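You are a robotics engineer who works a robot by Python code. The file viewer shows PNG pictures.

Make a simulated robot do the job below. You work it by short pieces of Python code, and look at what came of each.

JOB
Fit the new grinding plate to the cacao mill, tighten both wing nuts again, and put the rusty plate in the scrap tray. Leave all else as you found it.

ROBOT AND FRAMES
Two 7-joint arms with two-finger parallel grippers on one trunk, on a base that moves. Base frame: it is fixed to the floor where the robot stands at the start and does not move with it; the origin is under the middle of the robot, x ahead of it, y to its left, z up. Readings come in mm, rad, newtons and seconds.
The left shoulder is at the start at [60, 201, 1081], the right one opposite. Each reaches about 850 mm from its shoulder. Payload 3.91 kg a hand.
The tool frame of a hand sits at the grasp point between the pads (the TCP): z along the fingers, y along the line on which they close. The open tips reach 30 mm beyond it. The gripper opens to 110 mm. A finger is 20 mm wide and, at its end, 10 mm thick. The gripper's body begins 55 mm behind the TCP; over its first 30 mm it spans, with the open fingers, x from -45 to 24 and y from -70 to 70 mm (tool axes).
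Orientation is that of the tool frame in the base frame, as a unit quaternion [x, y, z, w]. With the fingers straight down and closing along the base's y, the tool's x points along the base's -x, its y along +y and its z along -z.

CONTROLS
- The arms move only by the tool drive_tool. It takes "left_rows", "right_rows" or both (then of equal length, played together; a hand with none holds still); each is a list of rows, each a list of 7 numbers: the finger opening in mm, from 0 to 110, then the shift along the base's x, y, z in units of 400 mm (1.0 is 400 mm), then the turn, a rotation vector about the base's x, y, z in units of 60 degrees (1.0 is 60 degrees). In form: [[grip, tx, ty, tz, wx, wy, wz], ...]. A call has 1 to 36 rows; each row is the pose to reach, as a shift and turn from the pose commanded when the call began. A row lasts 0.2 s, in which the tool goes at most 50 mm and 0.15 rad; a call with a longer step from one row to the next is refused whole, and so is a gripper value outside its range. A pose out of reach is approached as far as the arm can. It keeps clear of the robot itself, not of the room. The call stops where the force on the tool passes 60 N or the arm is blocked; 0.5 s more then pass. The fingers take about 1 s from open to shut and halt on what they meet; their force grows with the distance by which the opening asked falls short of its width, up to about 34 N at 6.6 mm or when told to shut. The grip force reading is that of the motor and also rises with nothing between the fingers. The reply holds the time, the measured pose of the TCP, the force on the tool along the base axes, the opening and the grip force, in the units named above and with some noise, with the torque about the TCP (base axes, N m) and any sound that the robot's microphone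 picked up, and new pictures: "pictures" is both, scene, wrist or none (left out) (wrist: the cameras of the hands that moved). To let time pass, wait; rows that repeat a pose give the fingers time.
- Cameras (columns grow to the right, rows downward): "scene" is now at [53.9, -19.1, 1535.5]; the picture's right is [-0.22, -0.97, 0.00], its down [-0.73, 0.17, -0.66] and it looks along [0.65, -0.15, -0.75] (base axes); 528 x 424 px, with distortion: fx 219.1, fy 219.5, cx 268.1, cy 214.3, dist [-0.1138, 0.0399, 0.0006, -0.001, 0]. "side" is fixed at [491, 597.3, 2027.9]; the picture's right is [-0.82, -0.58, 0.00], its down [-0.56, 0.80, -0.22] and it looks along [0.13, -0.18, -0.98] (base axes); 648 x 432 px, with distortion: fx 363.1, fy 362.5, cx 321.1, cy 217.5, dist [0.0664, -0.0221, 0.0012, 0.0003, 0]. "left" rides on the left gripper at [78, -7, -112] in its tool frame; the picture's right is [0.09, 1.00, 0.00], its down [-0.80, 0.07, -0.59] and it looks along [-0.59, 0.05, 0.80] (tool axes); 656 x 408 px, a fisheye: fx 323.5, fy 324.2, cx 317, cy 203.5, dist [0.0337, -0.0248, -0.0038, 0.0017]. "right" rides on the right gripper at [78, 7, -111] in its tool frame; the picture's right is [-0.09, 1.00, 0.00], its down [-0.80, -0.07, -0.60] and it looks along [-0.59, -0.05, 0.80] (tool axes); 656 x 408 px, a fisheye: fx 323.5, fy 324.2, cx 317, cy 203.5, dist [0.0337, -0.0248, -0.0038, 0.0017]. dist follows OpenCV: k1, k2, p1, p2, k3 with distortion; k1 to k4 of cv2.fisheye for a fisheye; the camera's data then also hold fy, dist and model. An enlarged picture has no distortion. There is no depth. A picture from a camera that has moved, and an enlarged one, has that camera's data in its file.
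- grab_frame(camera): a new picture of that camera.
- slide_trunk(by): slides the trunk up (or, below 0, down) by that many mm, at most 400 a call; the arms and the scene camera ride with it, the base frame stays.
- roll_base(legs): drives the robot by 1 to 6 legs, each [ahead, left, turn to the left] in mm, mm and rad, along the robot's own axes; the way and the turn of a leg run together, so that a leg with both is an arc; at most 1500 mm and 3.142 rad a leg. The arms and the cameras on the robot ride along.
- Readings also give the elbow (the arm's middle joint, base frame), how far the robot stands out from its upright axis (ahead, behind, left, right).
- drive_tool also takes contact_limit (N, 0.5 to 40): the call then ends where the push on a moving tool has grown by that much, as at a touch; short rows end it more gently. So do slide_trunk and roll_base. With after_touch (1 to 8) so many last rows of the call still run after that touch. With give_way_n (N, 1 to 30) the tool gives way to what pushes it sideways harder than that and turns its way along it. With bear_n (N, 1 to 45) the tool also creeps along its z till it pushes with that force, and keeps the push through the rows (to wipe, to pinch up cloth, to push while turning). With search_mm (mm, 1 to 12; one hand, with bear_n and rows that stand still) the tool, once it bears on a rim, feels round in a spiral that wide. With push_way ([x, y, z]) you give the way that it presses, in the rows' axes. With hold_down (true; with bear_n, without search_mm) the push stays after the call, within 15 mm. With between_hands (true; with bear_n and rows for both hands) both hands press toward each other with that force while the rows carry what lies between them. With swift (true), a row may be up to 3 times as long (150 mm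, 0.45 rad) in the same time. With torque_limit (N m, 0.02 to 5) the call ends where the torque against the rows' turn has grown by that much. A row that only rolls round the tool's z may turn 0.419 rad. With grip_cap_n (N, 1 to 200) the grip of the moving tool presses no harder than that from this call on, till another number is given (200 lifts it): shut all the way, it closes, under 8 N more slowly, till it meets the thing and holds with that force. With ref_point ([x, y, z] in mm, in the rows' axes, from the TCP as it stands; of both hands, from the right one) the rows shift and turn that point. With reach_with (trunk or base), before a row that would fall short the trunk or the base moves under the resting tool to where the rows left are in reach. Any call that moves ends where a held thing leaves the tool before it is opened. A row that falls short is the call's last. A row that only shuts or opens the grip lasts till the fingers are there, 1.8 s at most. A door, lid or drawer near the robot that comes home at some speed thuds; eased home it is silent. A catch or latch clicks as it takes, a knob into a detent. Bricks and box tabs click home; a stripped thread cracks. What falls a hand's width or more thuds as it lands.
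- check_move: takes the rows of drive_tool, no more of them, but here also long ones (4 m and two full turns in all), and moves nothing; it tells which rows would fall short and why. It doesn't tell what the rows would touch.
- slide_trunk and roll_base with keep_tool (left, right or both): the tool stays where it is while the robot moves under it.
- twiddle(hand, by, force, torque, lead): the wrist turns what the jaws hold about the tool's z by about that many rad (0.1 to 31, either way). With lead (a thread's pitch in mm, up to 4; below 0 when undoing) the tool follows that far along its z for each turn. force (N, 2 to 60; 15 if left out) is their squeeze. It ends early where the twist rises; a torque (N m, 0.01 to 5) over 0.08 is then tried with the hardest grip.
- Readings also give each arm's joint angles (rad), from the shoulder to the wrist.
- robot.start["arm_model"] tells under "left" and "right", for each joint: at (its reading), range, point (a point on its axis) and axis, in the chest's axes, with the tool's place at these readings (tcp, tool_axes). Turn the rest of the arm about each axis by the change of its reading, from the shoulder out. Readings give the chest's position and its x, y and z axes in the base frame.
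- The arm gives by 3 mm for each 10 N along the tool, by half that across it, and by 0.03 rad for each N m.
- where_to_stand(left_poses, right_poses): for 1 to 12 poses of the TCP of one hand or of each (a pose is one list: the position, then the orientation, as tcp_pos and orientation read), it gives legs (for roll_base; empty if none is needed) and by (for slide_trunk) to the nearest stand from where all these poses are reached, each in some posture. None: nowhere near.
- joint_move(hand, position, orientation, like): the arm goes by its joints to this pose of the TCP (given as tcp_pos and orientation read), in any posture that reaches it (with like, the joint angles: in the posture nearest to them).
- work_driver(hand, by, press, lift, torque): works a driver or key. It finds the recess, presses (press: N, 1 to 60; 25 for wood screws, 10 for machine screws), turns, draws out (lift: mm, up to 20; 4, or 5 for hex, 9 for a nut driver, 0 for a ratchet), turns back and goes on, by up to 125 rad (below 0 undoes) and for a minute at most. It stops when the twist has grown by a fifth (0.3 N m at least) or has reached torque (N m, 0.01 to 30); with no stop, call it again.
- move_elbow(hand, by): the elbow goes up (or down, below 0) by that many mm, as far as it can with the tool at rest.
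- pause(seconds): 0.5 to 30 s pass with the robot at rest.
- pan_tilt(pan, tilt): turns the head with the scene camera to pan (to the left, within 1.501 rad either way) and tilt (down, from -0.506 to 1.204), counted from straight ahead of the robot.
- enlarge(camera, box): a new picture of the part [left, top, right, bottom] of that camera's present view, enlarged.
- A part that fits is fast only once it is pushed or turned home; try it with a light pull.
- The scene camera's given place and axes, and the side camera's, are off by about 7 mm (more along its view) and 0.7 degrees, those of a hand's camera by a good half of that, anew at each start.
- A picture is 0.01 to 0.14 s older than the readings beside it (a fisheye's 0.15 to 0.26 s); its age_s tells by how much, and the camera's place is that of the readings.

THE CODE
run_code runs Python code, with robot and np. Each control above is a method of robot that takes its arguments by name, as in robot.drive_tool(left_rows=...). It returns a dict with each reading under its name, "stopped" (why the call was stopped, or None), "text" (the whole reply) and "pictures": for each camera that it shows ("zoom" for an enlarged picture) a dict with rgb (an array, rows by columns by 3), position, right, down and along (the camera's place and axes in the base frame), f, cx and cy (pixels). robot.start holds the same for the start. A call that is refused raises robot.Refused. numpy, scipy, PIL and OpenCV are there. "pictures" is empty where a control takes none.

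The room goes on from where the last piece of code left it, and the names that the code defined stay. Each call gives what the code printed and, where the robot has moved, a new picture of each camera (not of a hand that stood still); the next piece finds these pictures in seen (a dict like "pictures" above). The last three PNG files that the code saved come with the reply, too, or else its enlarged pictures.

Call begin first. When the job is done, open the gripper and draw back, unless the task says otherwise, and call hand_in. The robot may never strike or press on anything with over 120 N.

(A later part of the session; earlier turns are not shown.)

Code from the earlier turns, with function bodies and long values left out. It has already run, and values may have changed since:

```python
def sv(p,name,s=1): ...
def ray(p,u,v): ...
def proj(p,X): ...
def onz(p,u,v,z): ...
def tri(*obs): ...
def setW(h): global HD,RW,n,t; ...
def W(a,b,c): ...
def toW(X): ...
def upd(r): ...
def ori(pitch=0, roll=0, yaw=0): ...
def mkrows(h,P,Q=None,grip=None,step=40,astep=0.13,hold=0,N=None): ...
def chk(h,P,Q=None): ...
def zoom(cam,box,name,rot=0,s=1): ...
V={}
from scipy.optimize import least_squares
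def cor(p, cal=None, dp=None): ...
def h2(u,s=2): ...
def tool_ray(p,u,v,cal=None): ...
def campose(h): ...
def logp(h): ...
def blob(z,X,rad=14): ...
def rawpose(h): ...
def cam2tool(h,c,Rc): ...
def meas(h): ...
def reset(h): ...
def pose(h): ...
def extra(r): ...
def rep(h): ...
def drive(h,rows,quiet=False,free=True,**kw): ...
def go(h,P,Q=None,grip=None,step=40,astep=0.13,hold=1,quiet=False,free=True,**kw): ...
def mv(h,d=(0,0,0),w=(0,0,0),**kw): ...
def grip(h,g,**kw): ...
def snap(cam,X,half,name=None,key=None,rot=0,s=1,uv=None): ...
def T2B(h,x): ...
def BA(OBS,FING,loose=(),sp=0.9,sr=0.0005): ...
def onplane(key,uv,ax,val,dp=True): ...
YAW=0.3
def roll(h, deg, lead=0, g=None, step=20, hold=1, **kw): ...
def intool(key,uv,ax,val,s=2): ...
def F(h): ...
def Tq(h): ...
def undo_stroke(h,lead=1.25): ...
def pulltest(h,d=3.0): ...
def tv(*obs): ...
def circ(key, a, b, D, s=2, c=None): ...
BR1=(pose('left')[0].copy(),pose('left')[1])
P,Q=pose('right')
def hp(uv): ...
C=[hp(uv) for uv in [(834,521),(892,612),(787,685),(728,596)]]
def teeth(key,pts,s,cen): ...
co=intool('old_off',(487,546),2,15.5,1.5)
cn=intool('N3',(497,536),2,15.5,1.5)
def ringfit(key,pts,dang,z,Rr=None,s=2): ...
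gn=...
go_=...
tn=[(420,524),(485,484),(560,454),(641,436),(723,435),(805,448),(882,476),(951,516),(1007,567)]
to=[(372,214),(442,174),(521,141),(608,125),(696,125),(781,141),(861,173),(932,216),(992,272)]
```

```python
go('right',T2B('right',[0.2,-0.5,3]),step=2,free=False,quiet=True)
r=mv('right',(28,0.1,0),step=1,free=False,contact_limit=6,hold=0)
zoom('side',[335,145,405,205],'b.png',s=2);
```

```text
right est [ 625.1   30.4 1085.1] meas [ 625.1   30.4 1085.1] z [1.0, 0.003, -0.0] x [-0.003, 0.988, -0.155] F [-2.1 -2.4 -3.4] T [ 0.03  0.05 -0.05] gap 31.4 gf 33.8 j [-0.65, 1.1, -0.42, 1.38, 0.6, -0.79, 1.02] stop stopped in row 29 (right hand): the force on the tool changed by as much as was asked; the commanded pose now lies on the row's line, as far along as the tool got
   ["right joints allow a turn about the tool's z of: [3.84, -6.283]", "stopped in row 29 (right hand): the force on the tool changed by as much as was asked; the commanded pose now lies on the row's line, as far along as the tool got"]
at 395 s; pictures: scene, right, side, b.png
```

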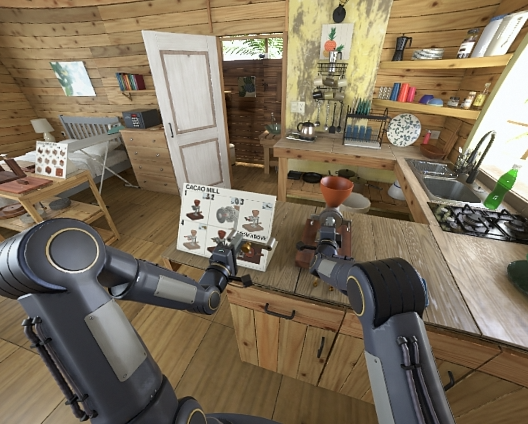

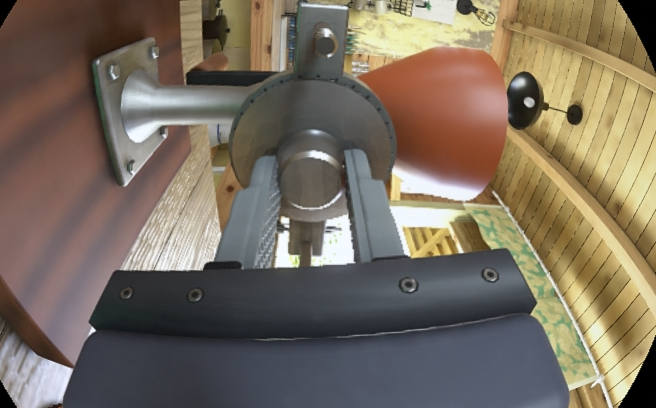

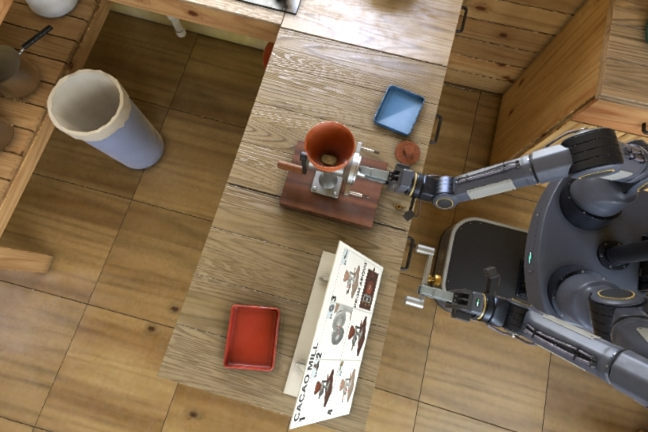

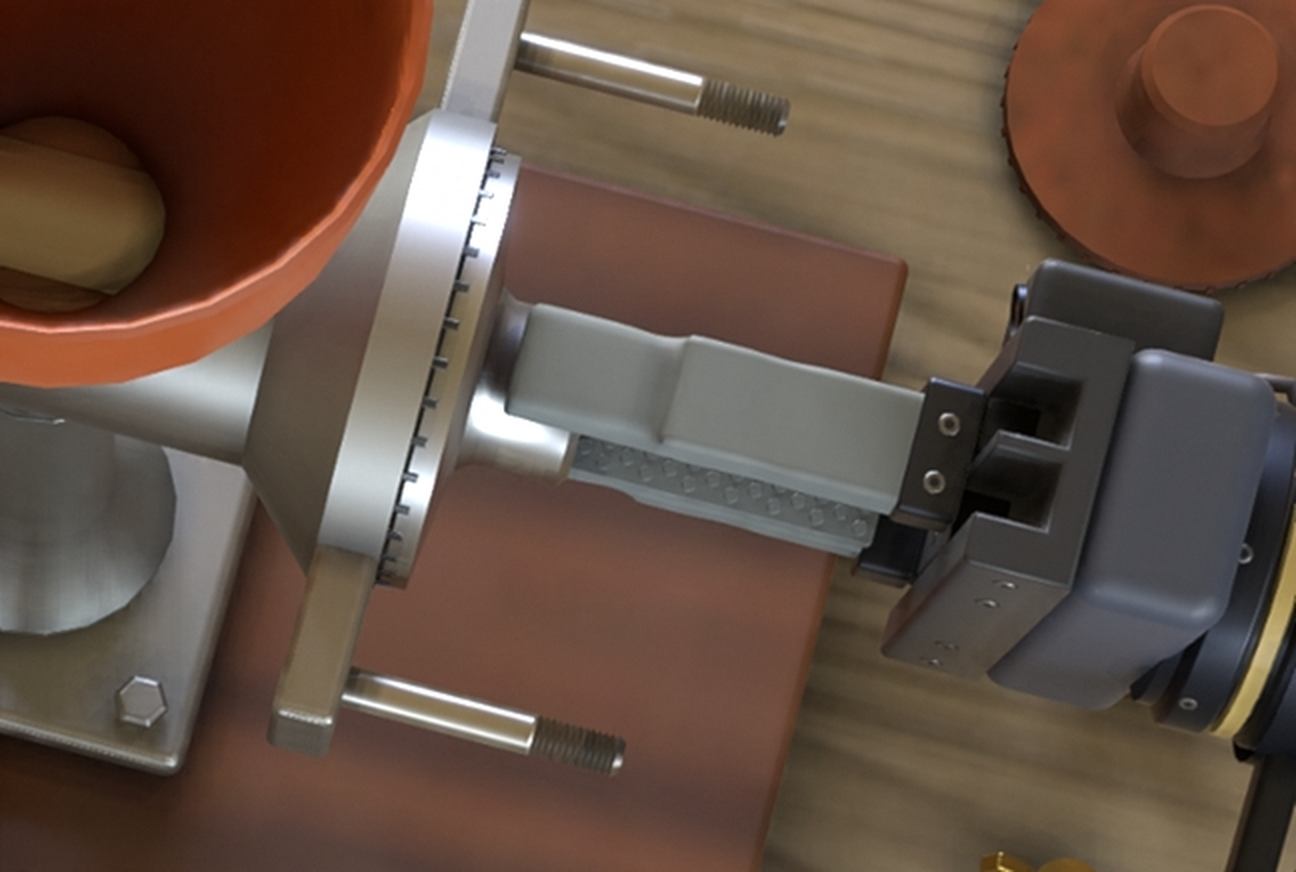

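```python
mv('right',(2,0,0),step=1,free=False,hold=4)
mv('right',(-1.2,0,0),step=1,free=False,hold=2,quiet=True)
grip('right',52)
mv('right',(-90,0,0),step=15,quiet=True)
snap('right',W(650,31,1085),110,'a.png','N6',s=1.5)
roll('right',-81.2,step=15,quiet=True)
go('right',W(420,-260,1100),ori(30,180),quiet=True)
zoom('side',[335,145,405,205],'b.png',s=2);
```

```text
right est [ 627.1   30.4 1085.1] meas [ 625.1   30.3 1085.1] z [1.0, 0.003, 0.0] x [-0.003, 0.988, -0.155] F [-4.5 -1.  -3.5] T [ 0.   -0.05 -0.08] gap 31.4 gf 33.8 j [-0.64, 1.1, -0.42, 1.37, 0.6, -0.79, 1.03] stop None
   ["right joints allow a turn about the tool's z of: [3.84, -6.283]"]
right est [ 625.9   30.4 1085.1] meas [ 625.3   32.1 1084.7] z [1.0, 0.004, -0.002] x [-0.004, 0.988, -0.157] F [-0.7  0.5  0.9] T [-0.01 -0.02  0.05] gap 52.1 gf 0.0 j [-0.65, 1.1, -0.42, 1.37, 0.6, -0.78, 1.02] stop None
   ["right joints allow a turn about the tool's z of: [3.84, -6.283]"]
  off by [-1.43 -1.4  -3.89]
at 405 s; pictures: scene, right, side, a.png, b.png
```

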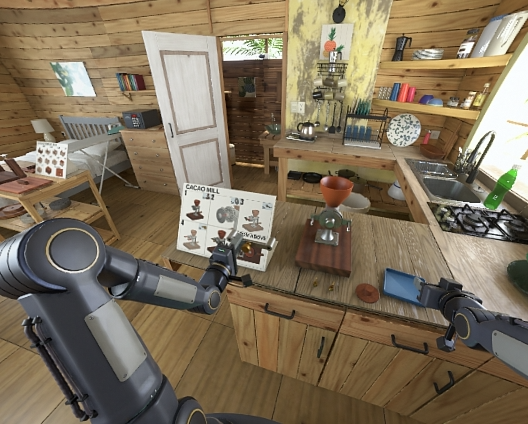

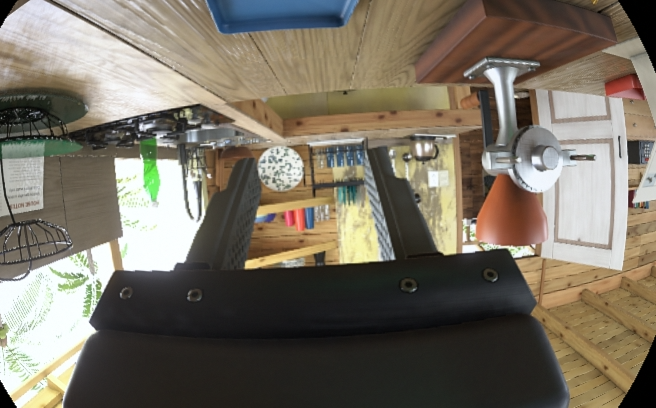

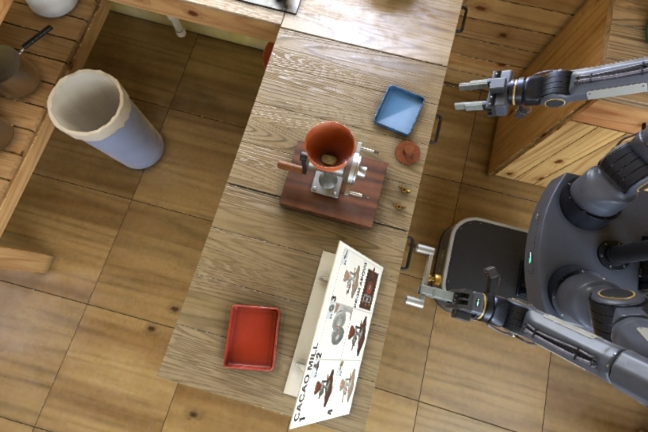

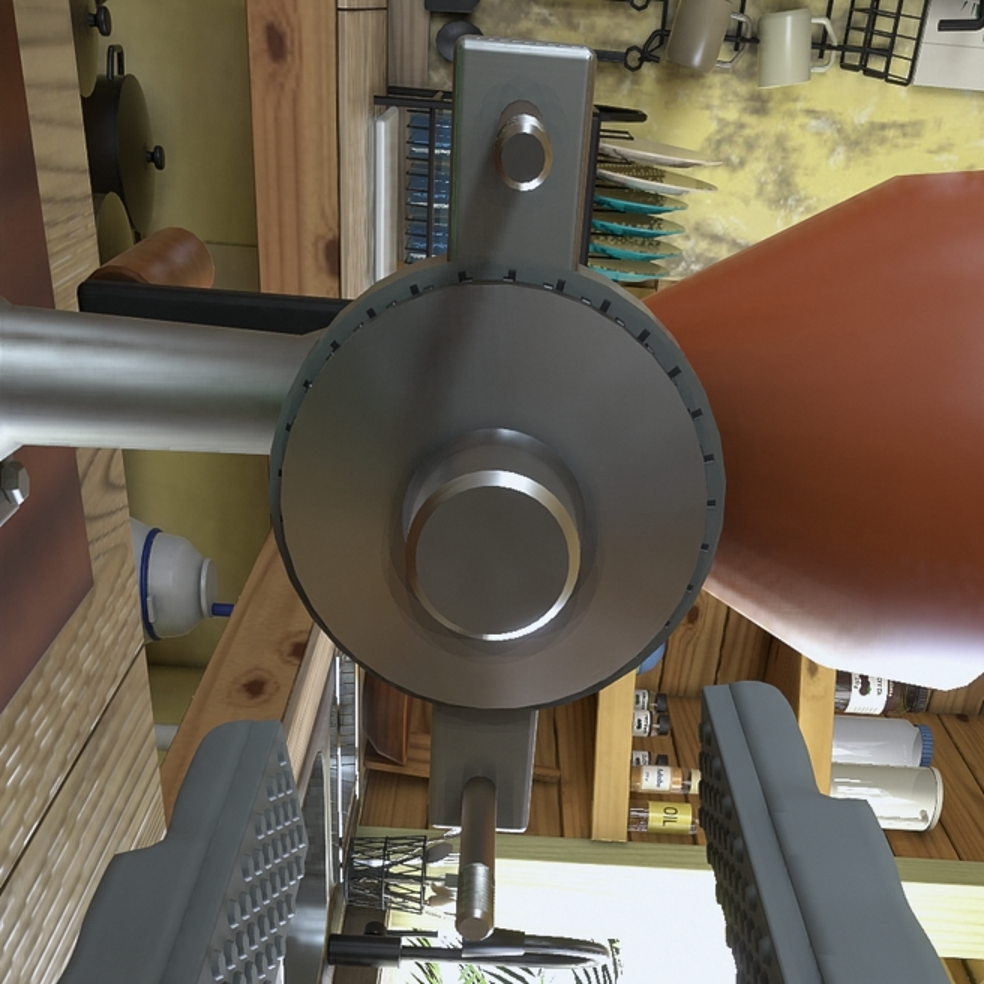

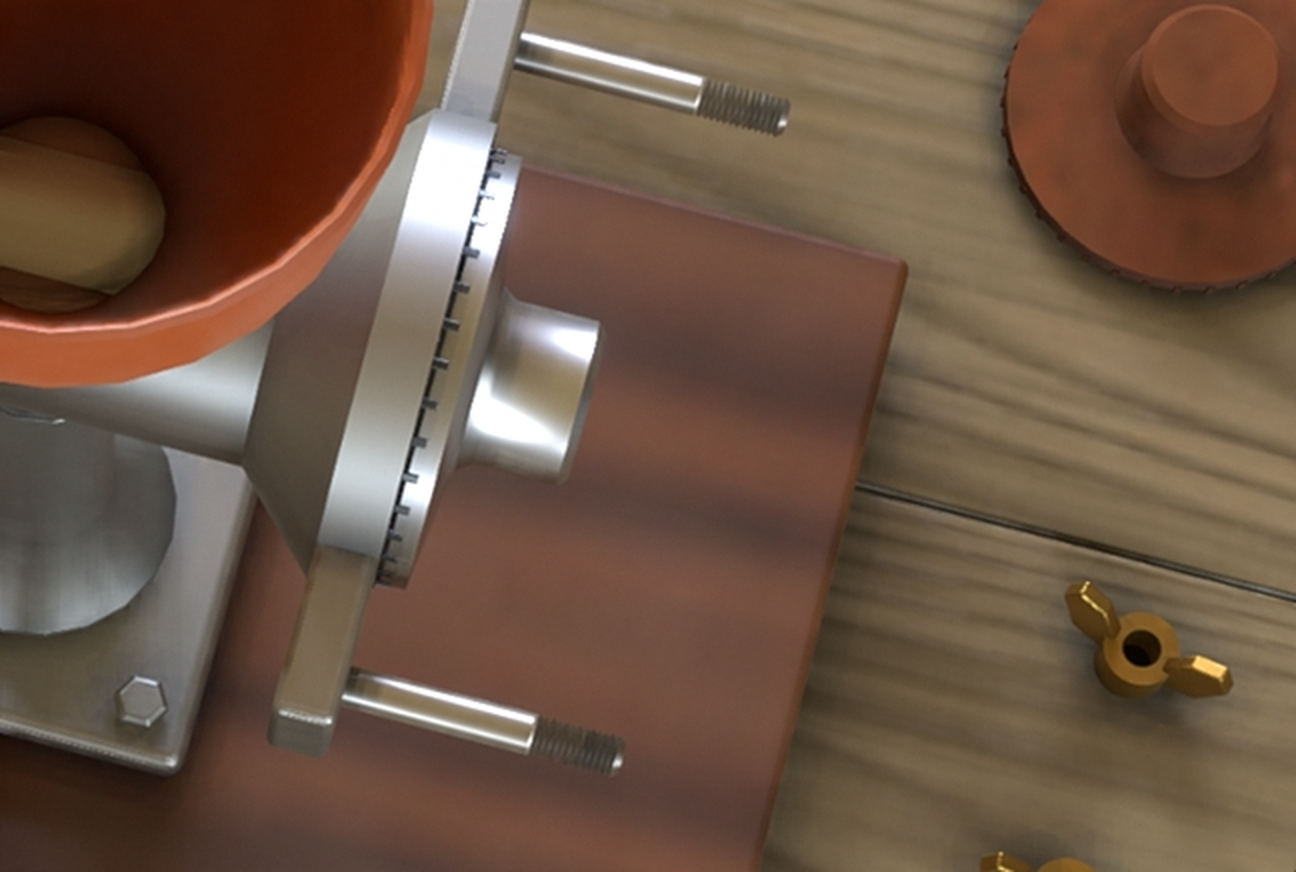

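```python
go('right',W(540,-230,1098),ori(30,180,45),quiet=True)
go('left',BR1[0]+W(-60,0,0),BR1[1],step=25,free=False,quiet=True)
go('left',BR1[0],BR1[1],step=10,free=False,hold=3,contact_limit=5)
snap('left',T2B('left',[0,0,60]),130,'a.png','br2',s=1.5); V['br2_side']=zoom('side',[335,135,425,210],'b.png',s=1.5)
snap('right',W(612,-35,1085),55,'c.png','brs',s=1.5,rot=180);
```

```text
left est [ 554.1   62.6 1084.1] meas [ 555.6   62.1 1084.8] z [1.0, 0.001, -0.004] x [0.001, -1.0, -0.001] F [ 0.1 -0.1 -2.3] T [ 0.07  0.07 -0.03] gap 19.6 gf 34.0 j [-0.11, 0.93, 0.38, 1.71, 0.35, -1.17, 0.75] stop None
   ["left joints allow a turn about the tool's z of: [6.283, -3.665]"]
at 413 s; pictures: scene, right, left, side, a.png, b.png, c.png
```

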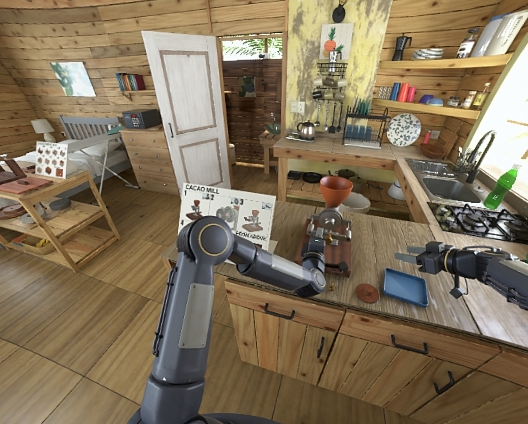

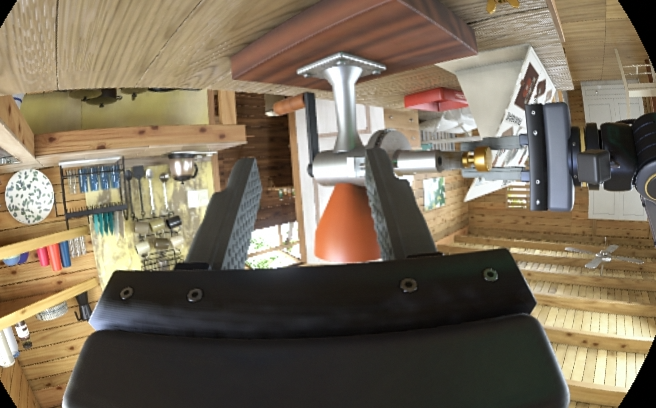

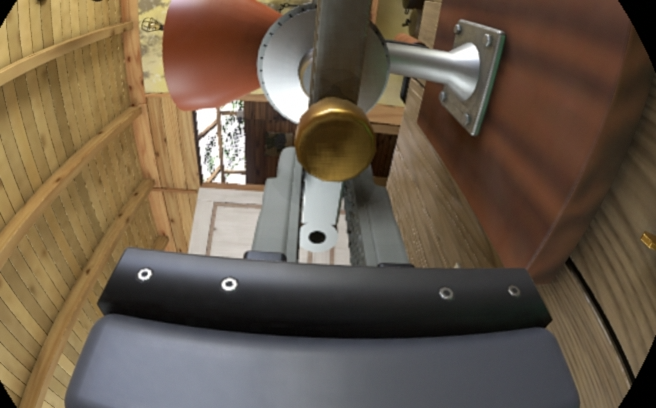

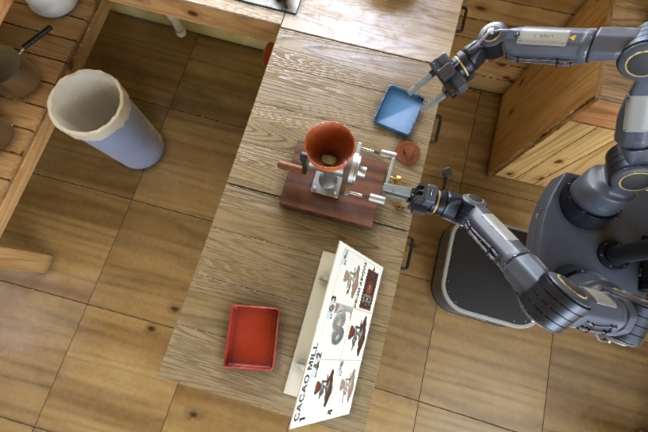

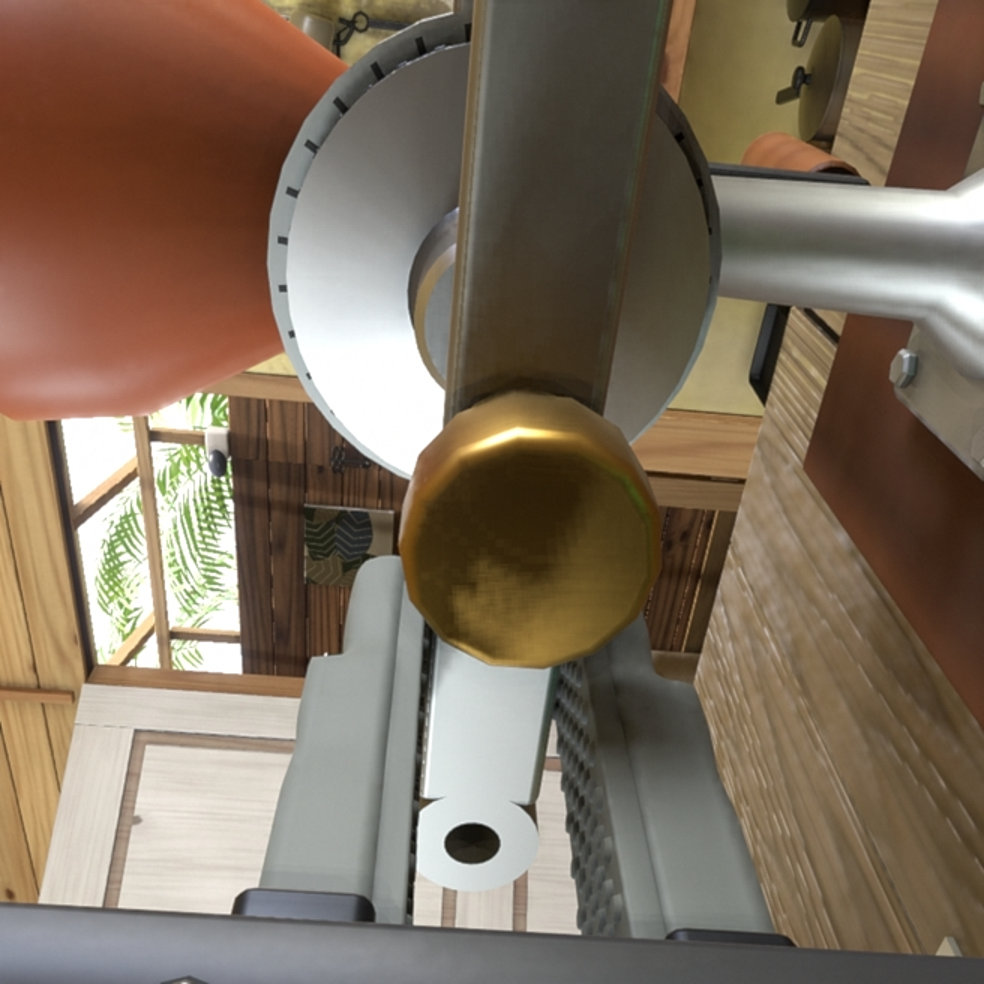

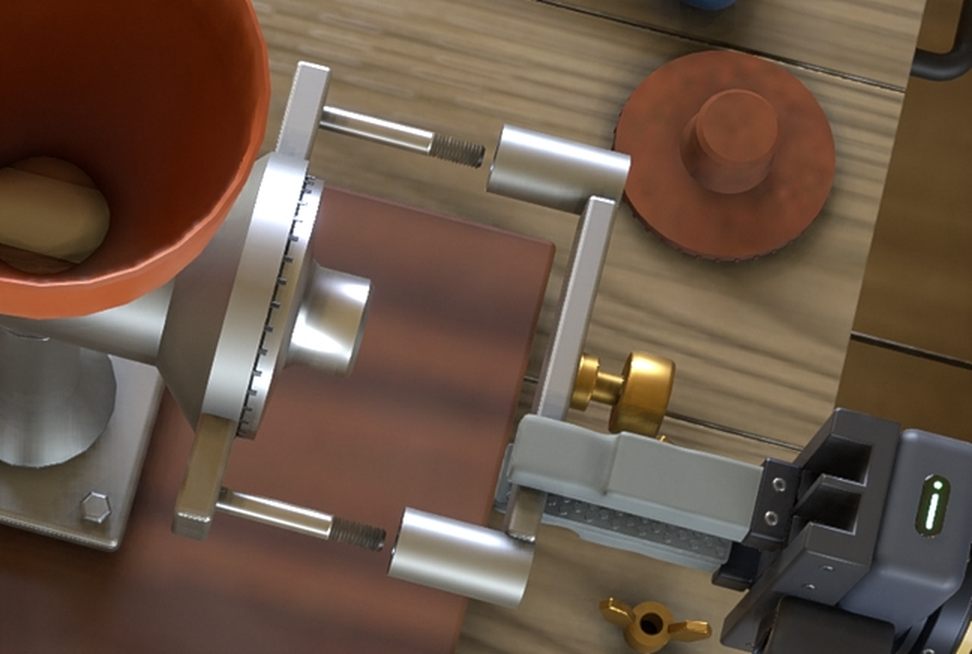

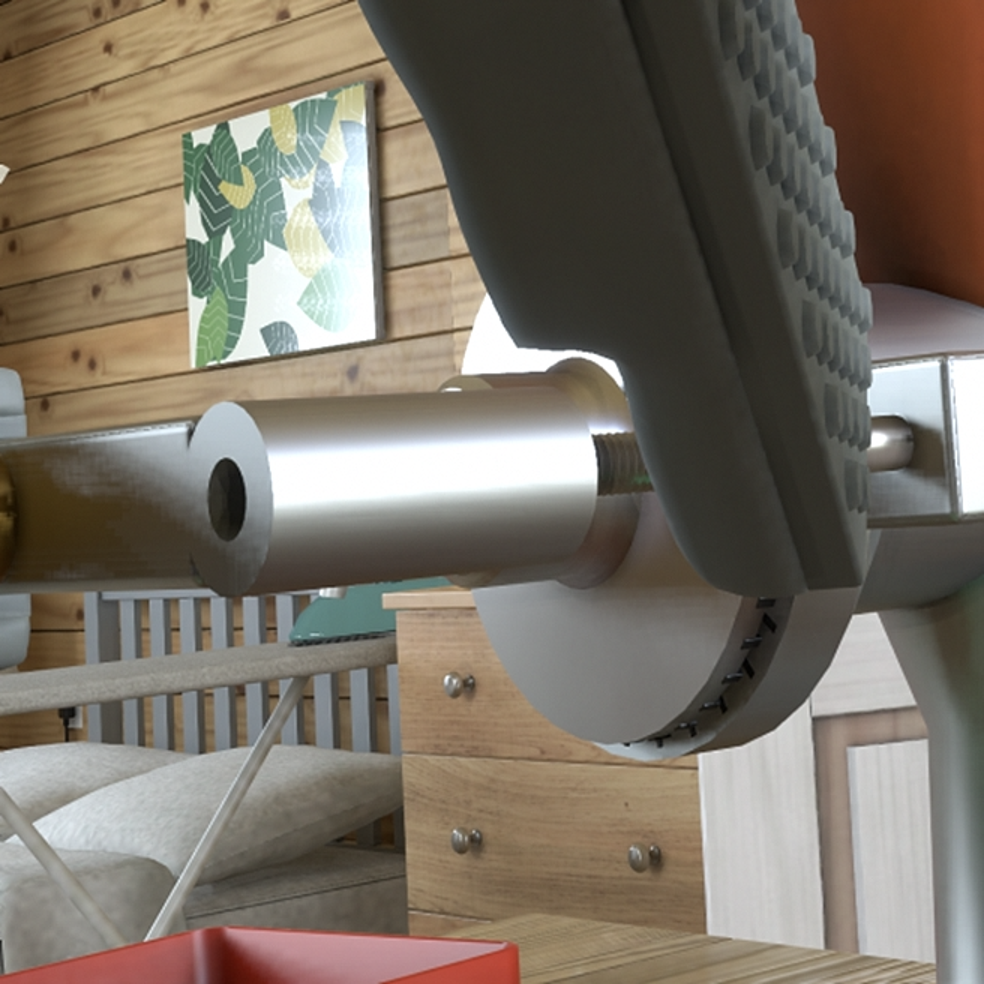

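```python
grip('right',10,quiet=True)
mv('left',(1.5,0.9,1.1),free=False,hold=3)
def brlook():
    V['bs']=zoom('side',[355,140,400,210],'b.png',s=2.5)
    snap('right',W(612,-35,1085),55,'c.png','brs',s=2,rot=180)
brlook()
```

```text
left est [ 555.6   63.5 1085.2] meas [ 557.1   61.9 1085.7] z [1.0, -0.0, -0.002] x [-0.0, -1.0, -0.001] F [ 0.8 -0.1 -3.2] T [0.09 0.02 0.  ] gap 19.6 gf 34.0 j [-0.11, 0.93, 0.38, 1.71, 0.36, -1.16, 0.75] stop None
   ["left joints allow a turn about the tool's z of: [6.283, -3.665]"]
at 415 s; pictures: scene, right, side, b.png, c.png
```

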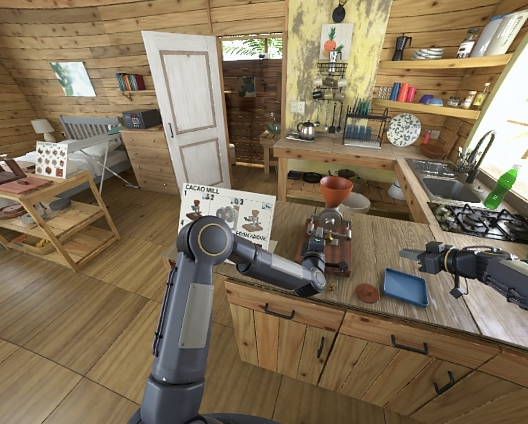

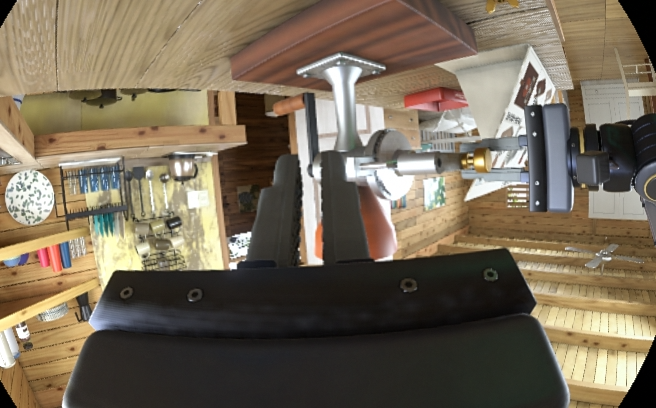

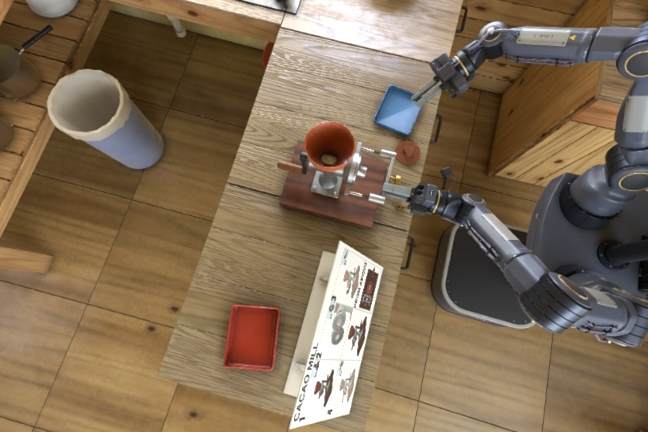

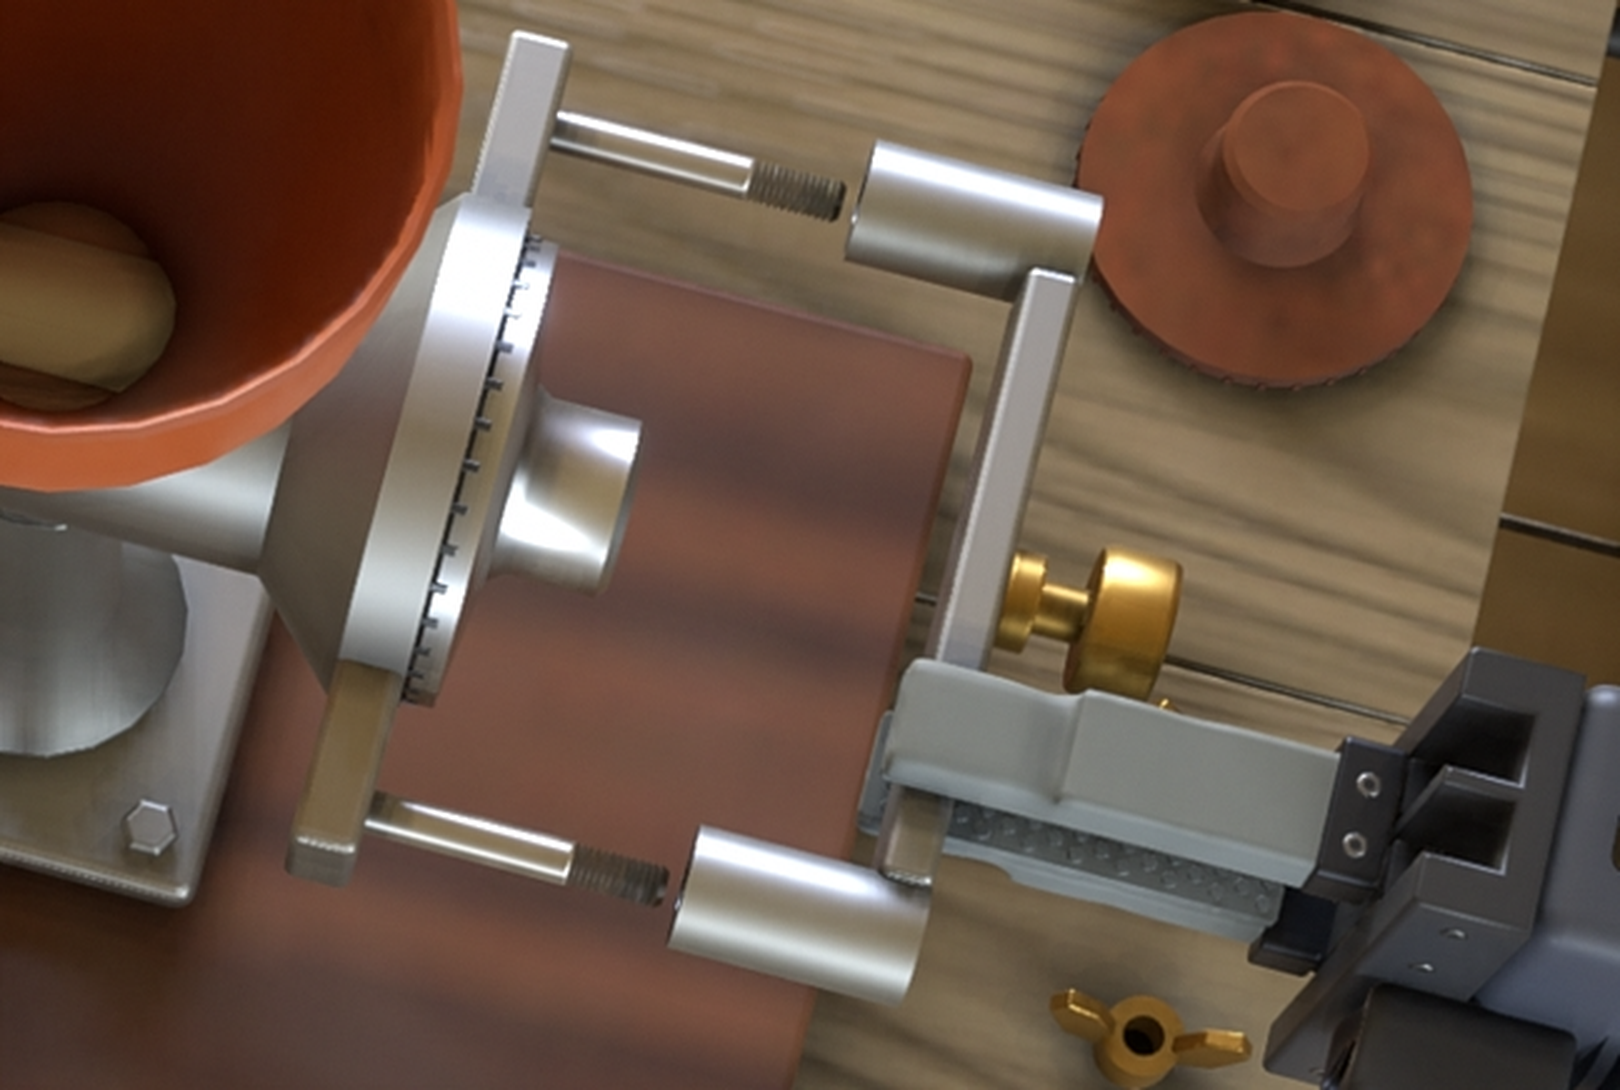

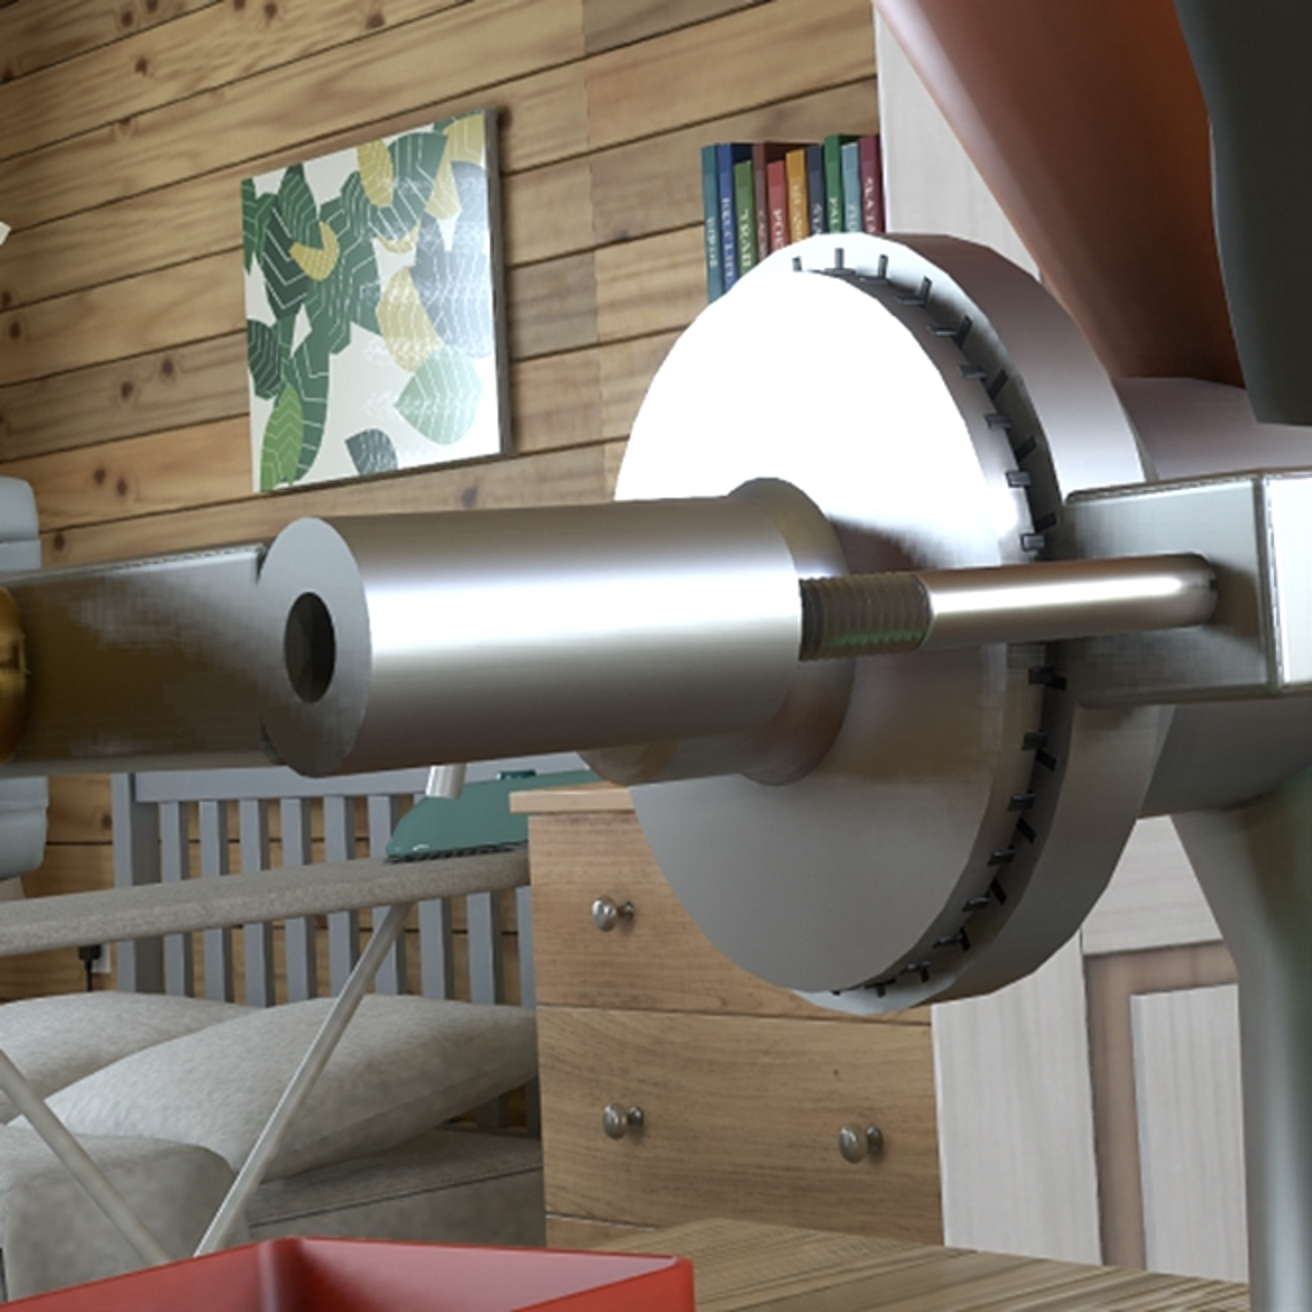

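```python
mv('left',(1,1.2,0),free=False,hold=3,quiet=True)
V['bs']=zoom('side',[355,140,400,210],'b.png',s=2.5)
r=mv('left',(14,0,0),step=1,free=False,contact_limit=6,hold=1)
zoom('side',[335,135,425,210],'c.png',s=1.5);
```

```text
left est [ 570.6   64.7 1085.2] meas [ 568.8   63.7 1084.8] z [1.0, -0.0, -0.004] x [-0.0, -1.0, -0.0] F [ 0.3  0.1 -2.3] T [0.05 0.05 0.  ] gap 19.6 gf 33.6 j [-0.1, 0.95, 0.38, 1.67, 0.35, -1.13, 0.75] stop None
   ["left joints allow a turn about the tool's z of: [6.283, -3.665]"]
at 420 s; pictures: scene, left, side, b.png, c.png
```

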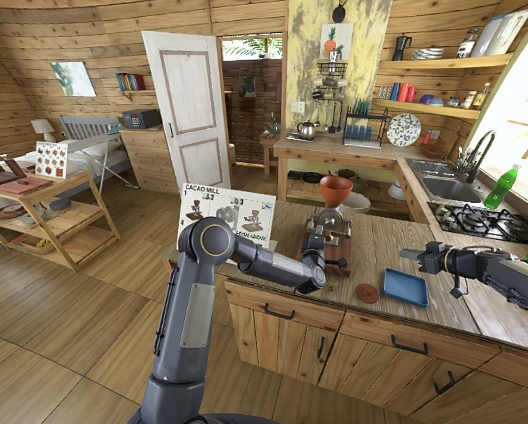

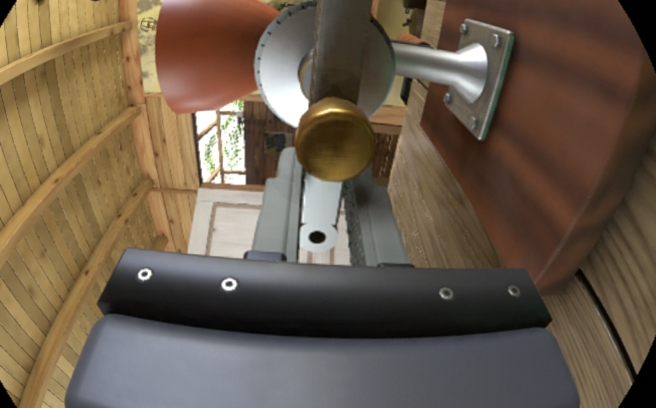

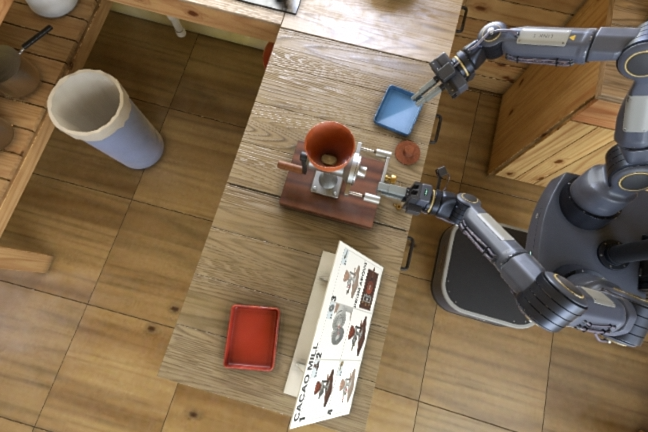

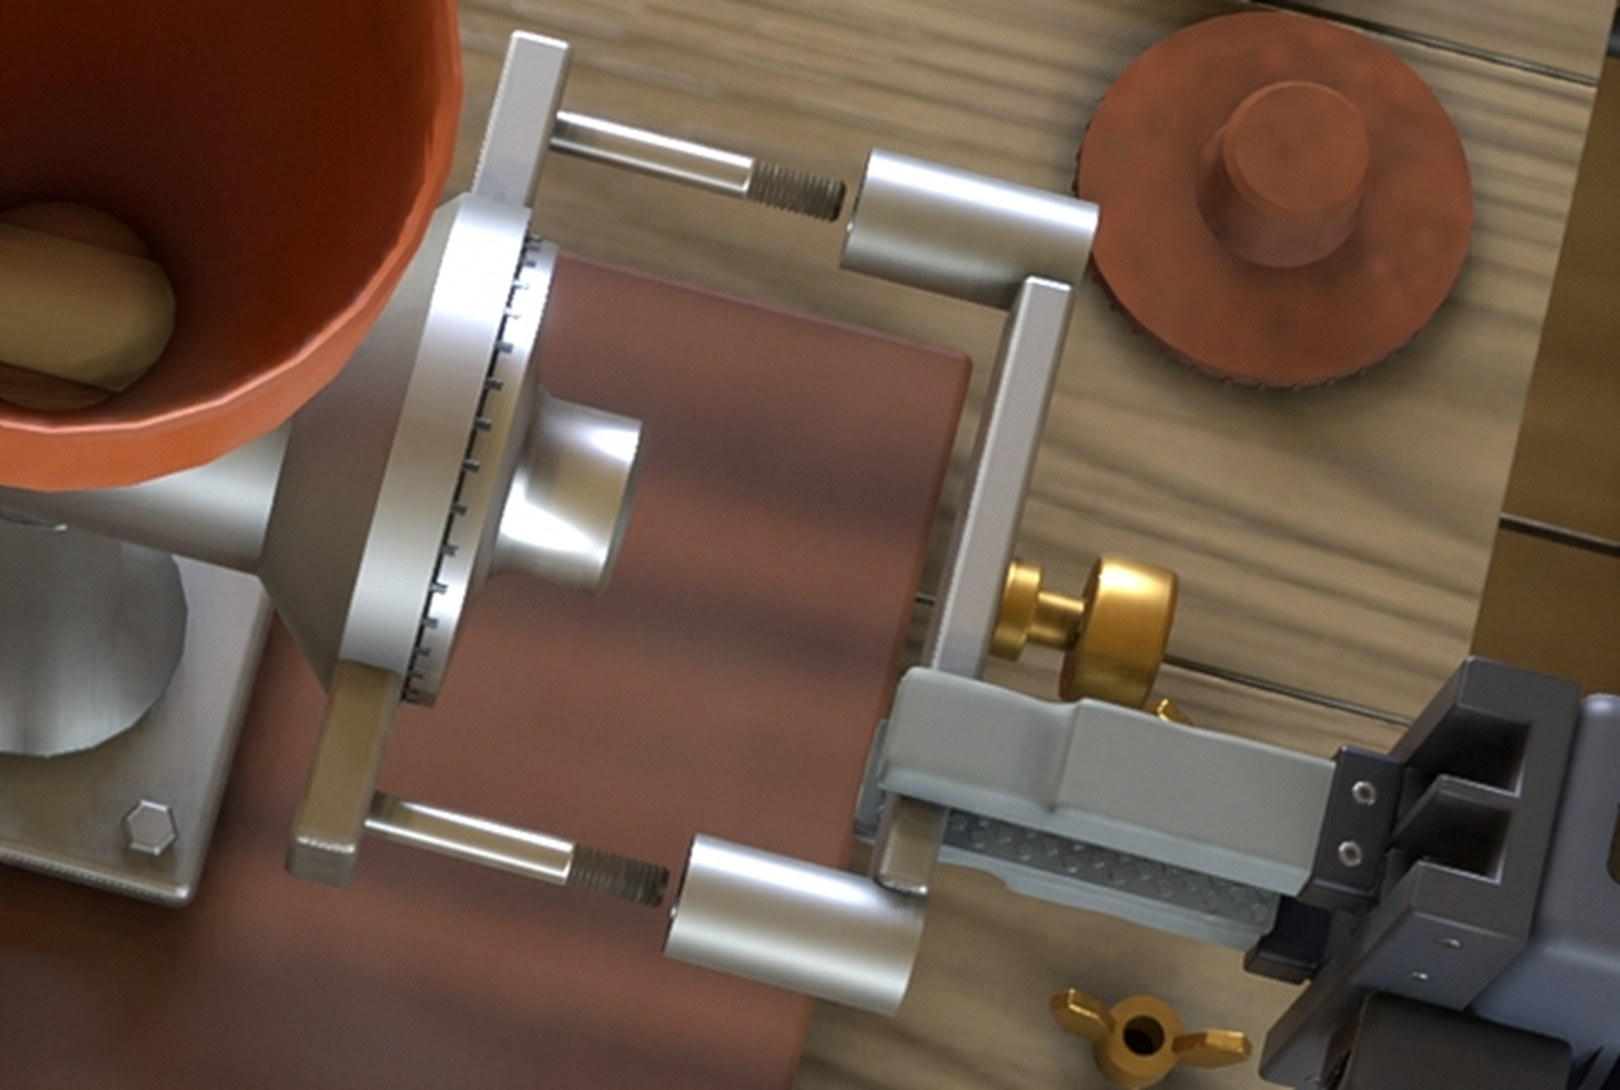

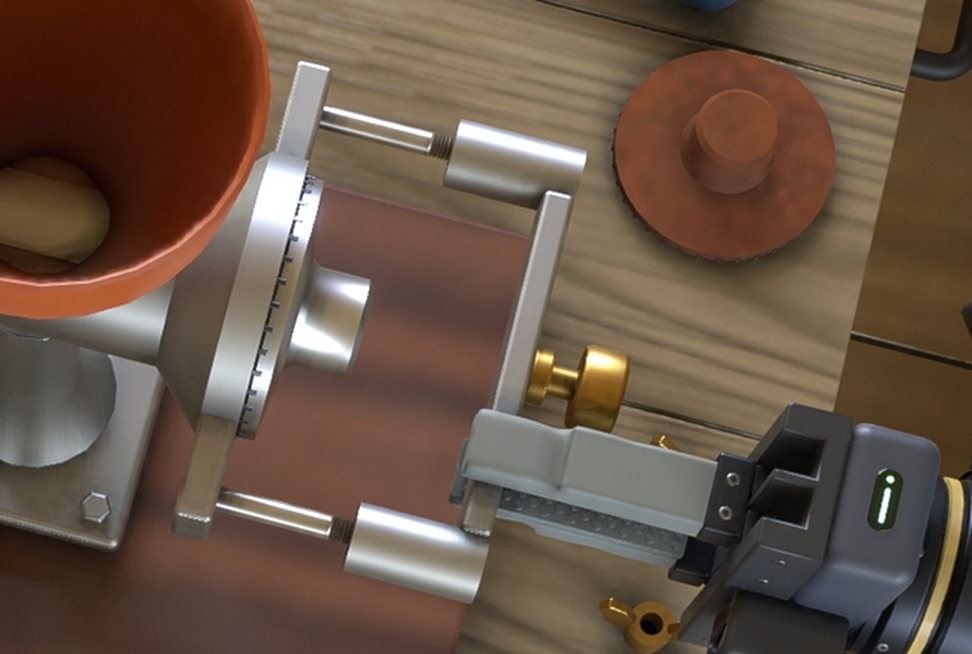

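```python
r=mv('left',(24,-0.2,0),step=2,free=False,contact_limit=7,hold=3)
if not r['stopped']: r=mv('left',(23,0,0),step=1,free=False,contact_limit=7,hold=0)
zoom('side',[335,135,425,210],'c.png',s=1.5); snap('right',W(645,-35,1085),55,'b.png','brs',s=1.5,rot=180);
```

```text
left est [ 576.3   64.3 1085.3] meas [ 576.3   64.3 1085.3] z [1.0, 0.003, -0.001] x [0.003, -1.0, -0.002] F [-3.4 -0.2 -1.7] T [0.06 0.04 0.09] gap 19.6 gf 34.0 j [-0.1, 0.96, 0.38, 1.64, 0.35, -1.11, 0.74] stop stopped in row 6 (left hand): the force on the tool changed by as much as was asked; the commanded pose now lies on the row's line, as far along as the tool got
   ["left joints allow a turn about the tool's z of: [6.283, -3.665]", "stopped in row 6 (left hand): the force on the tool changed by as much as was asked; the commanded pose now lies on the row's line, as far along as the tool got"]
at 421 s; pictures: scene, left, side, c.png, b.png
```

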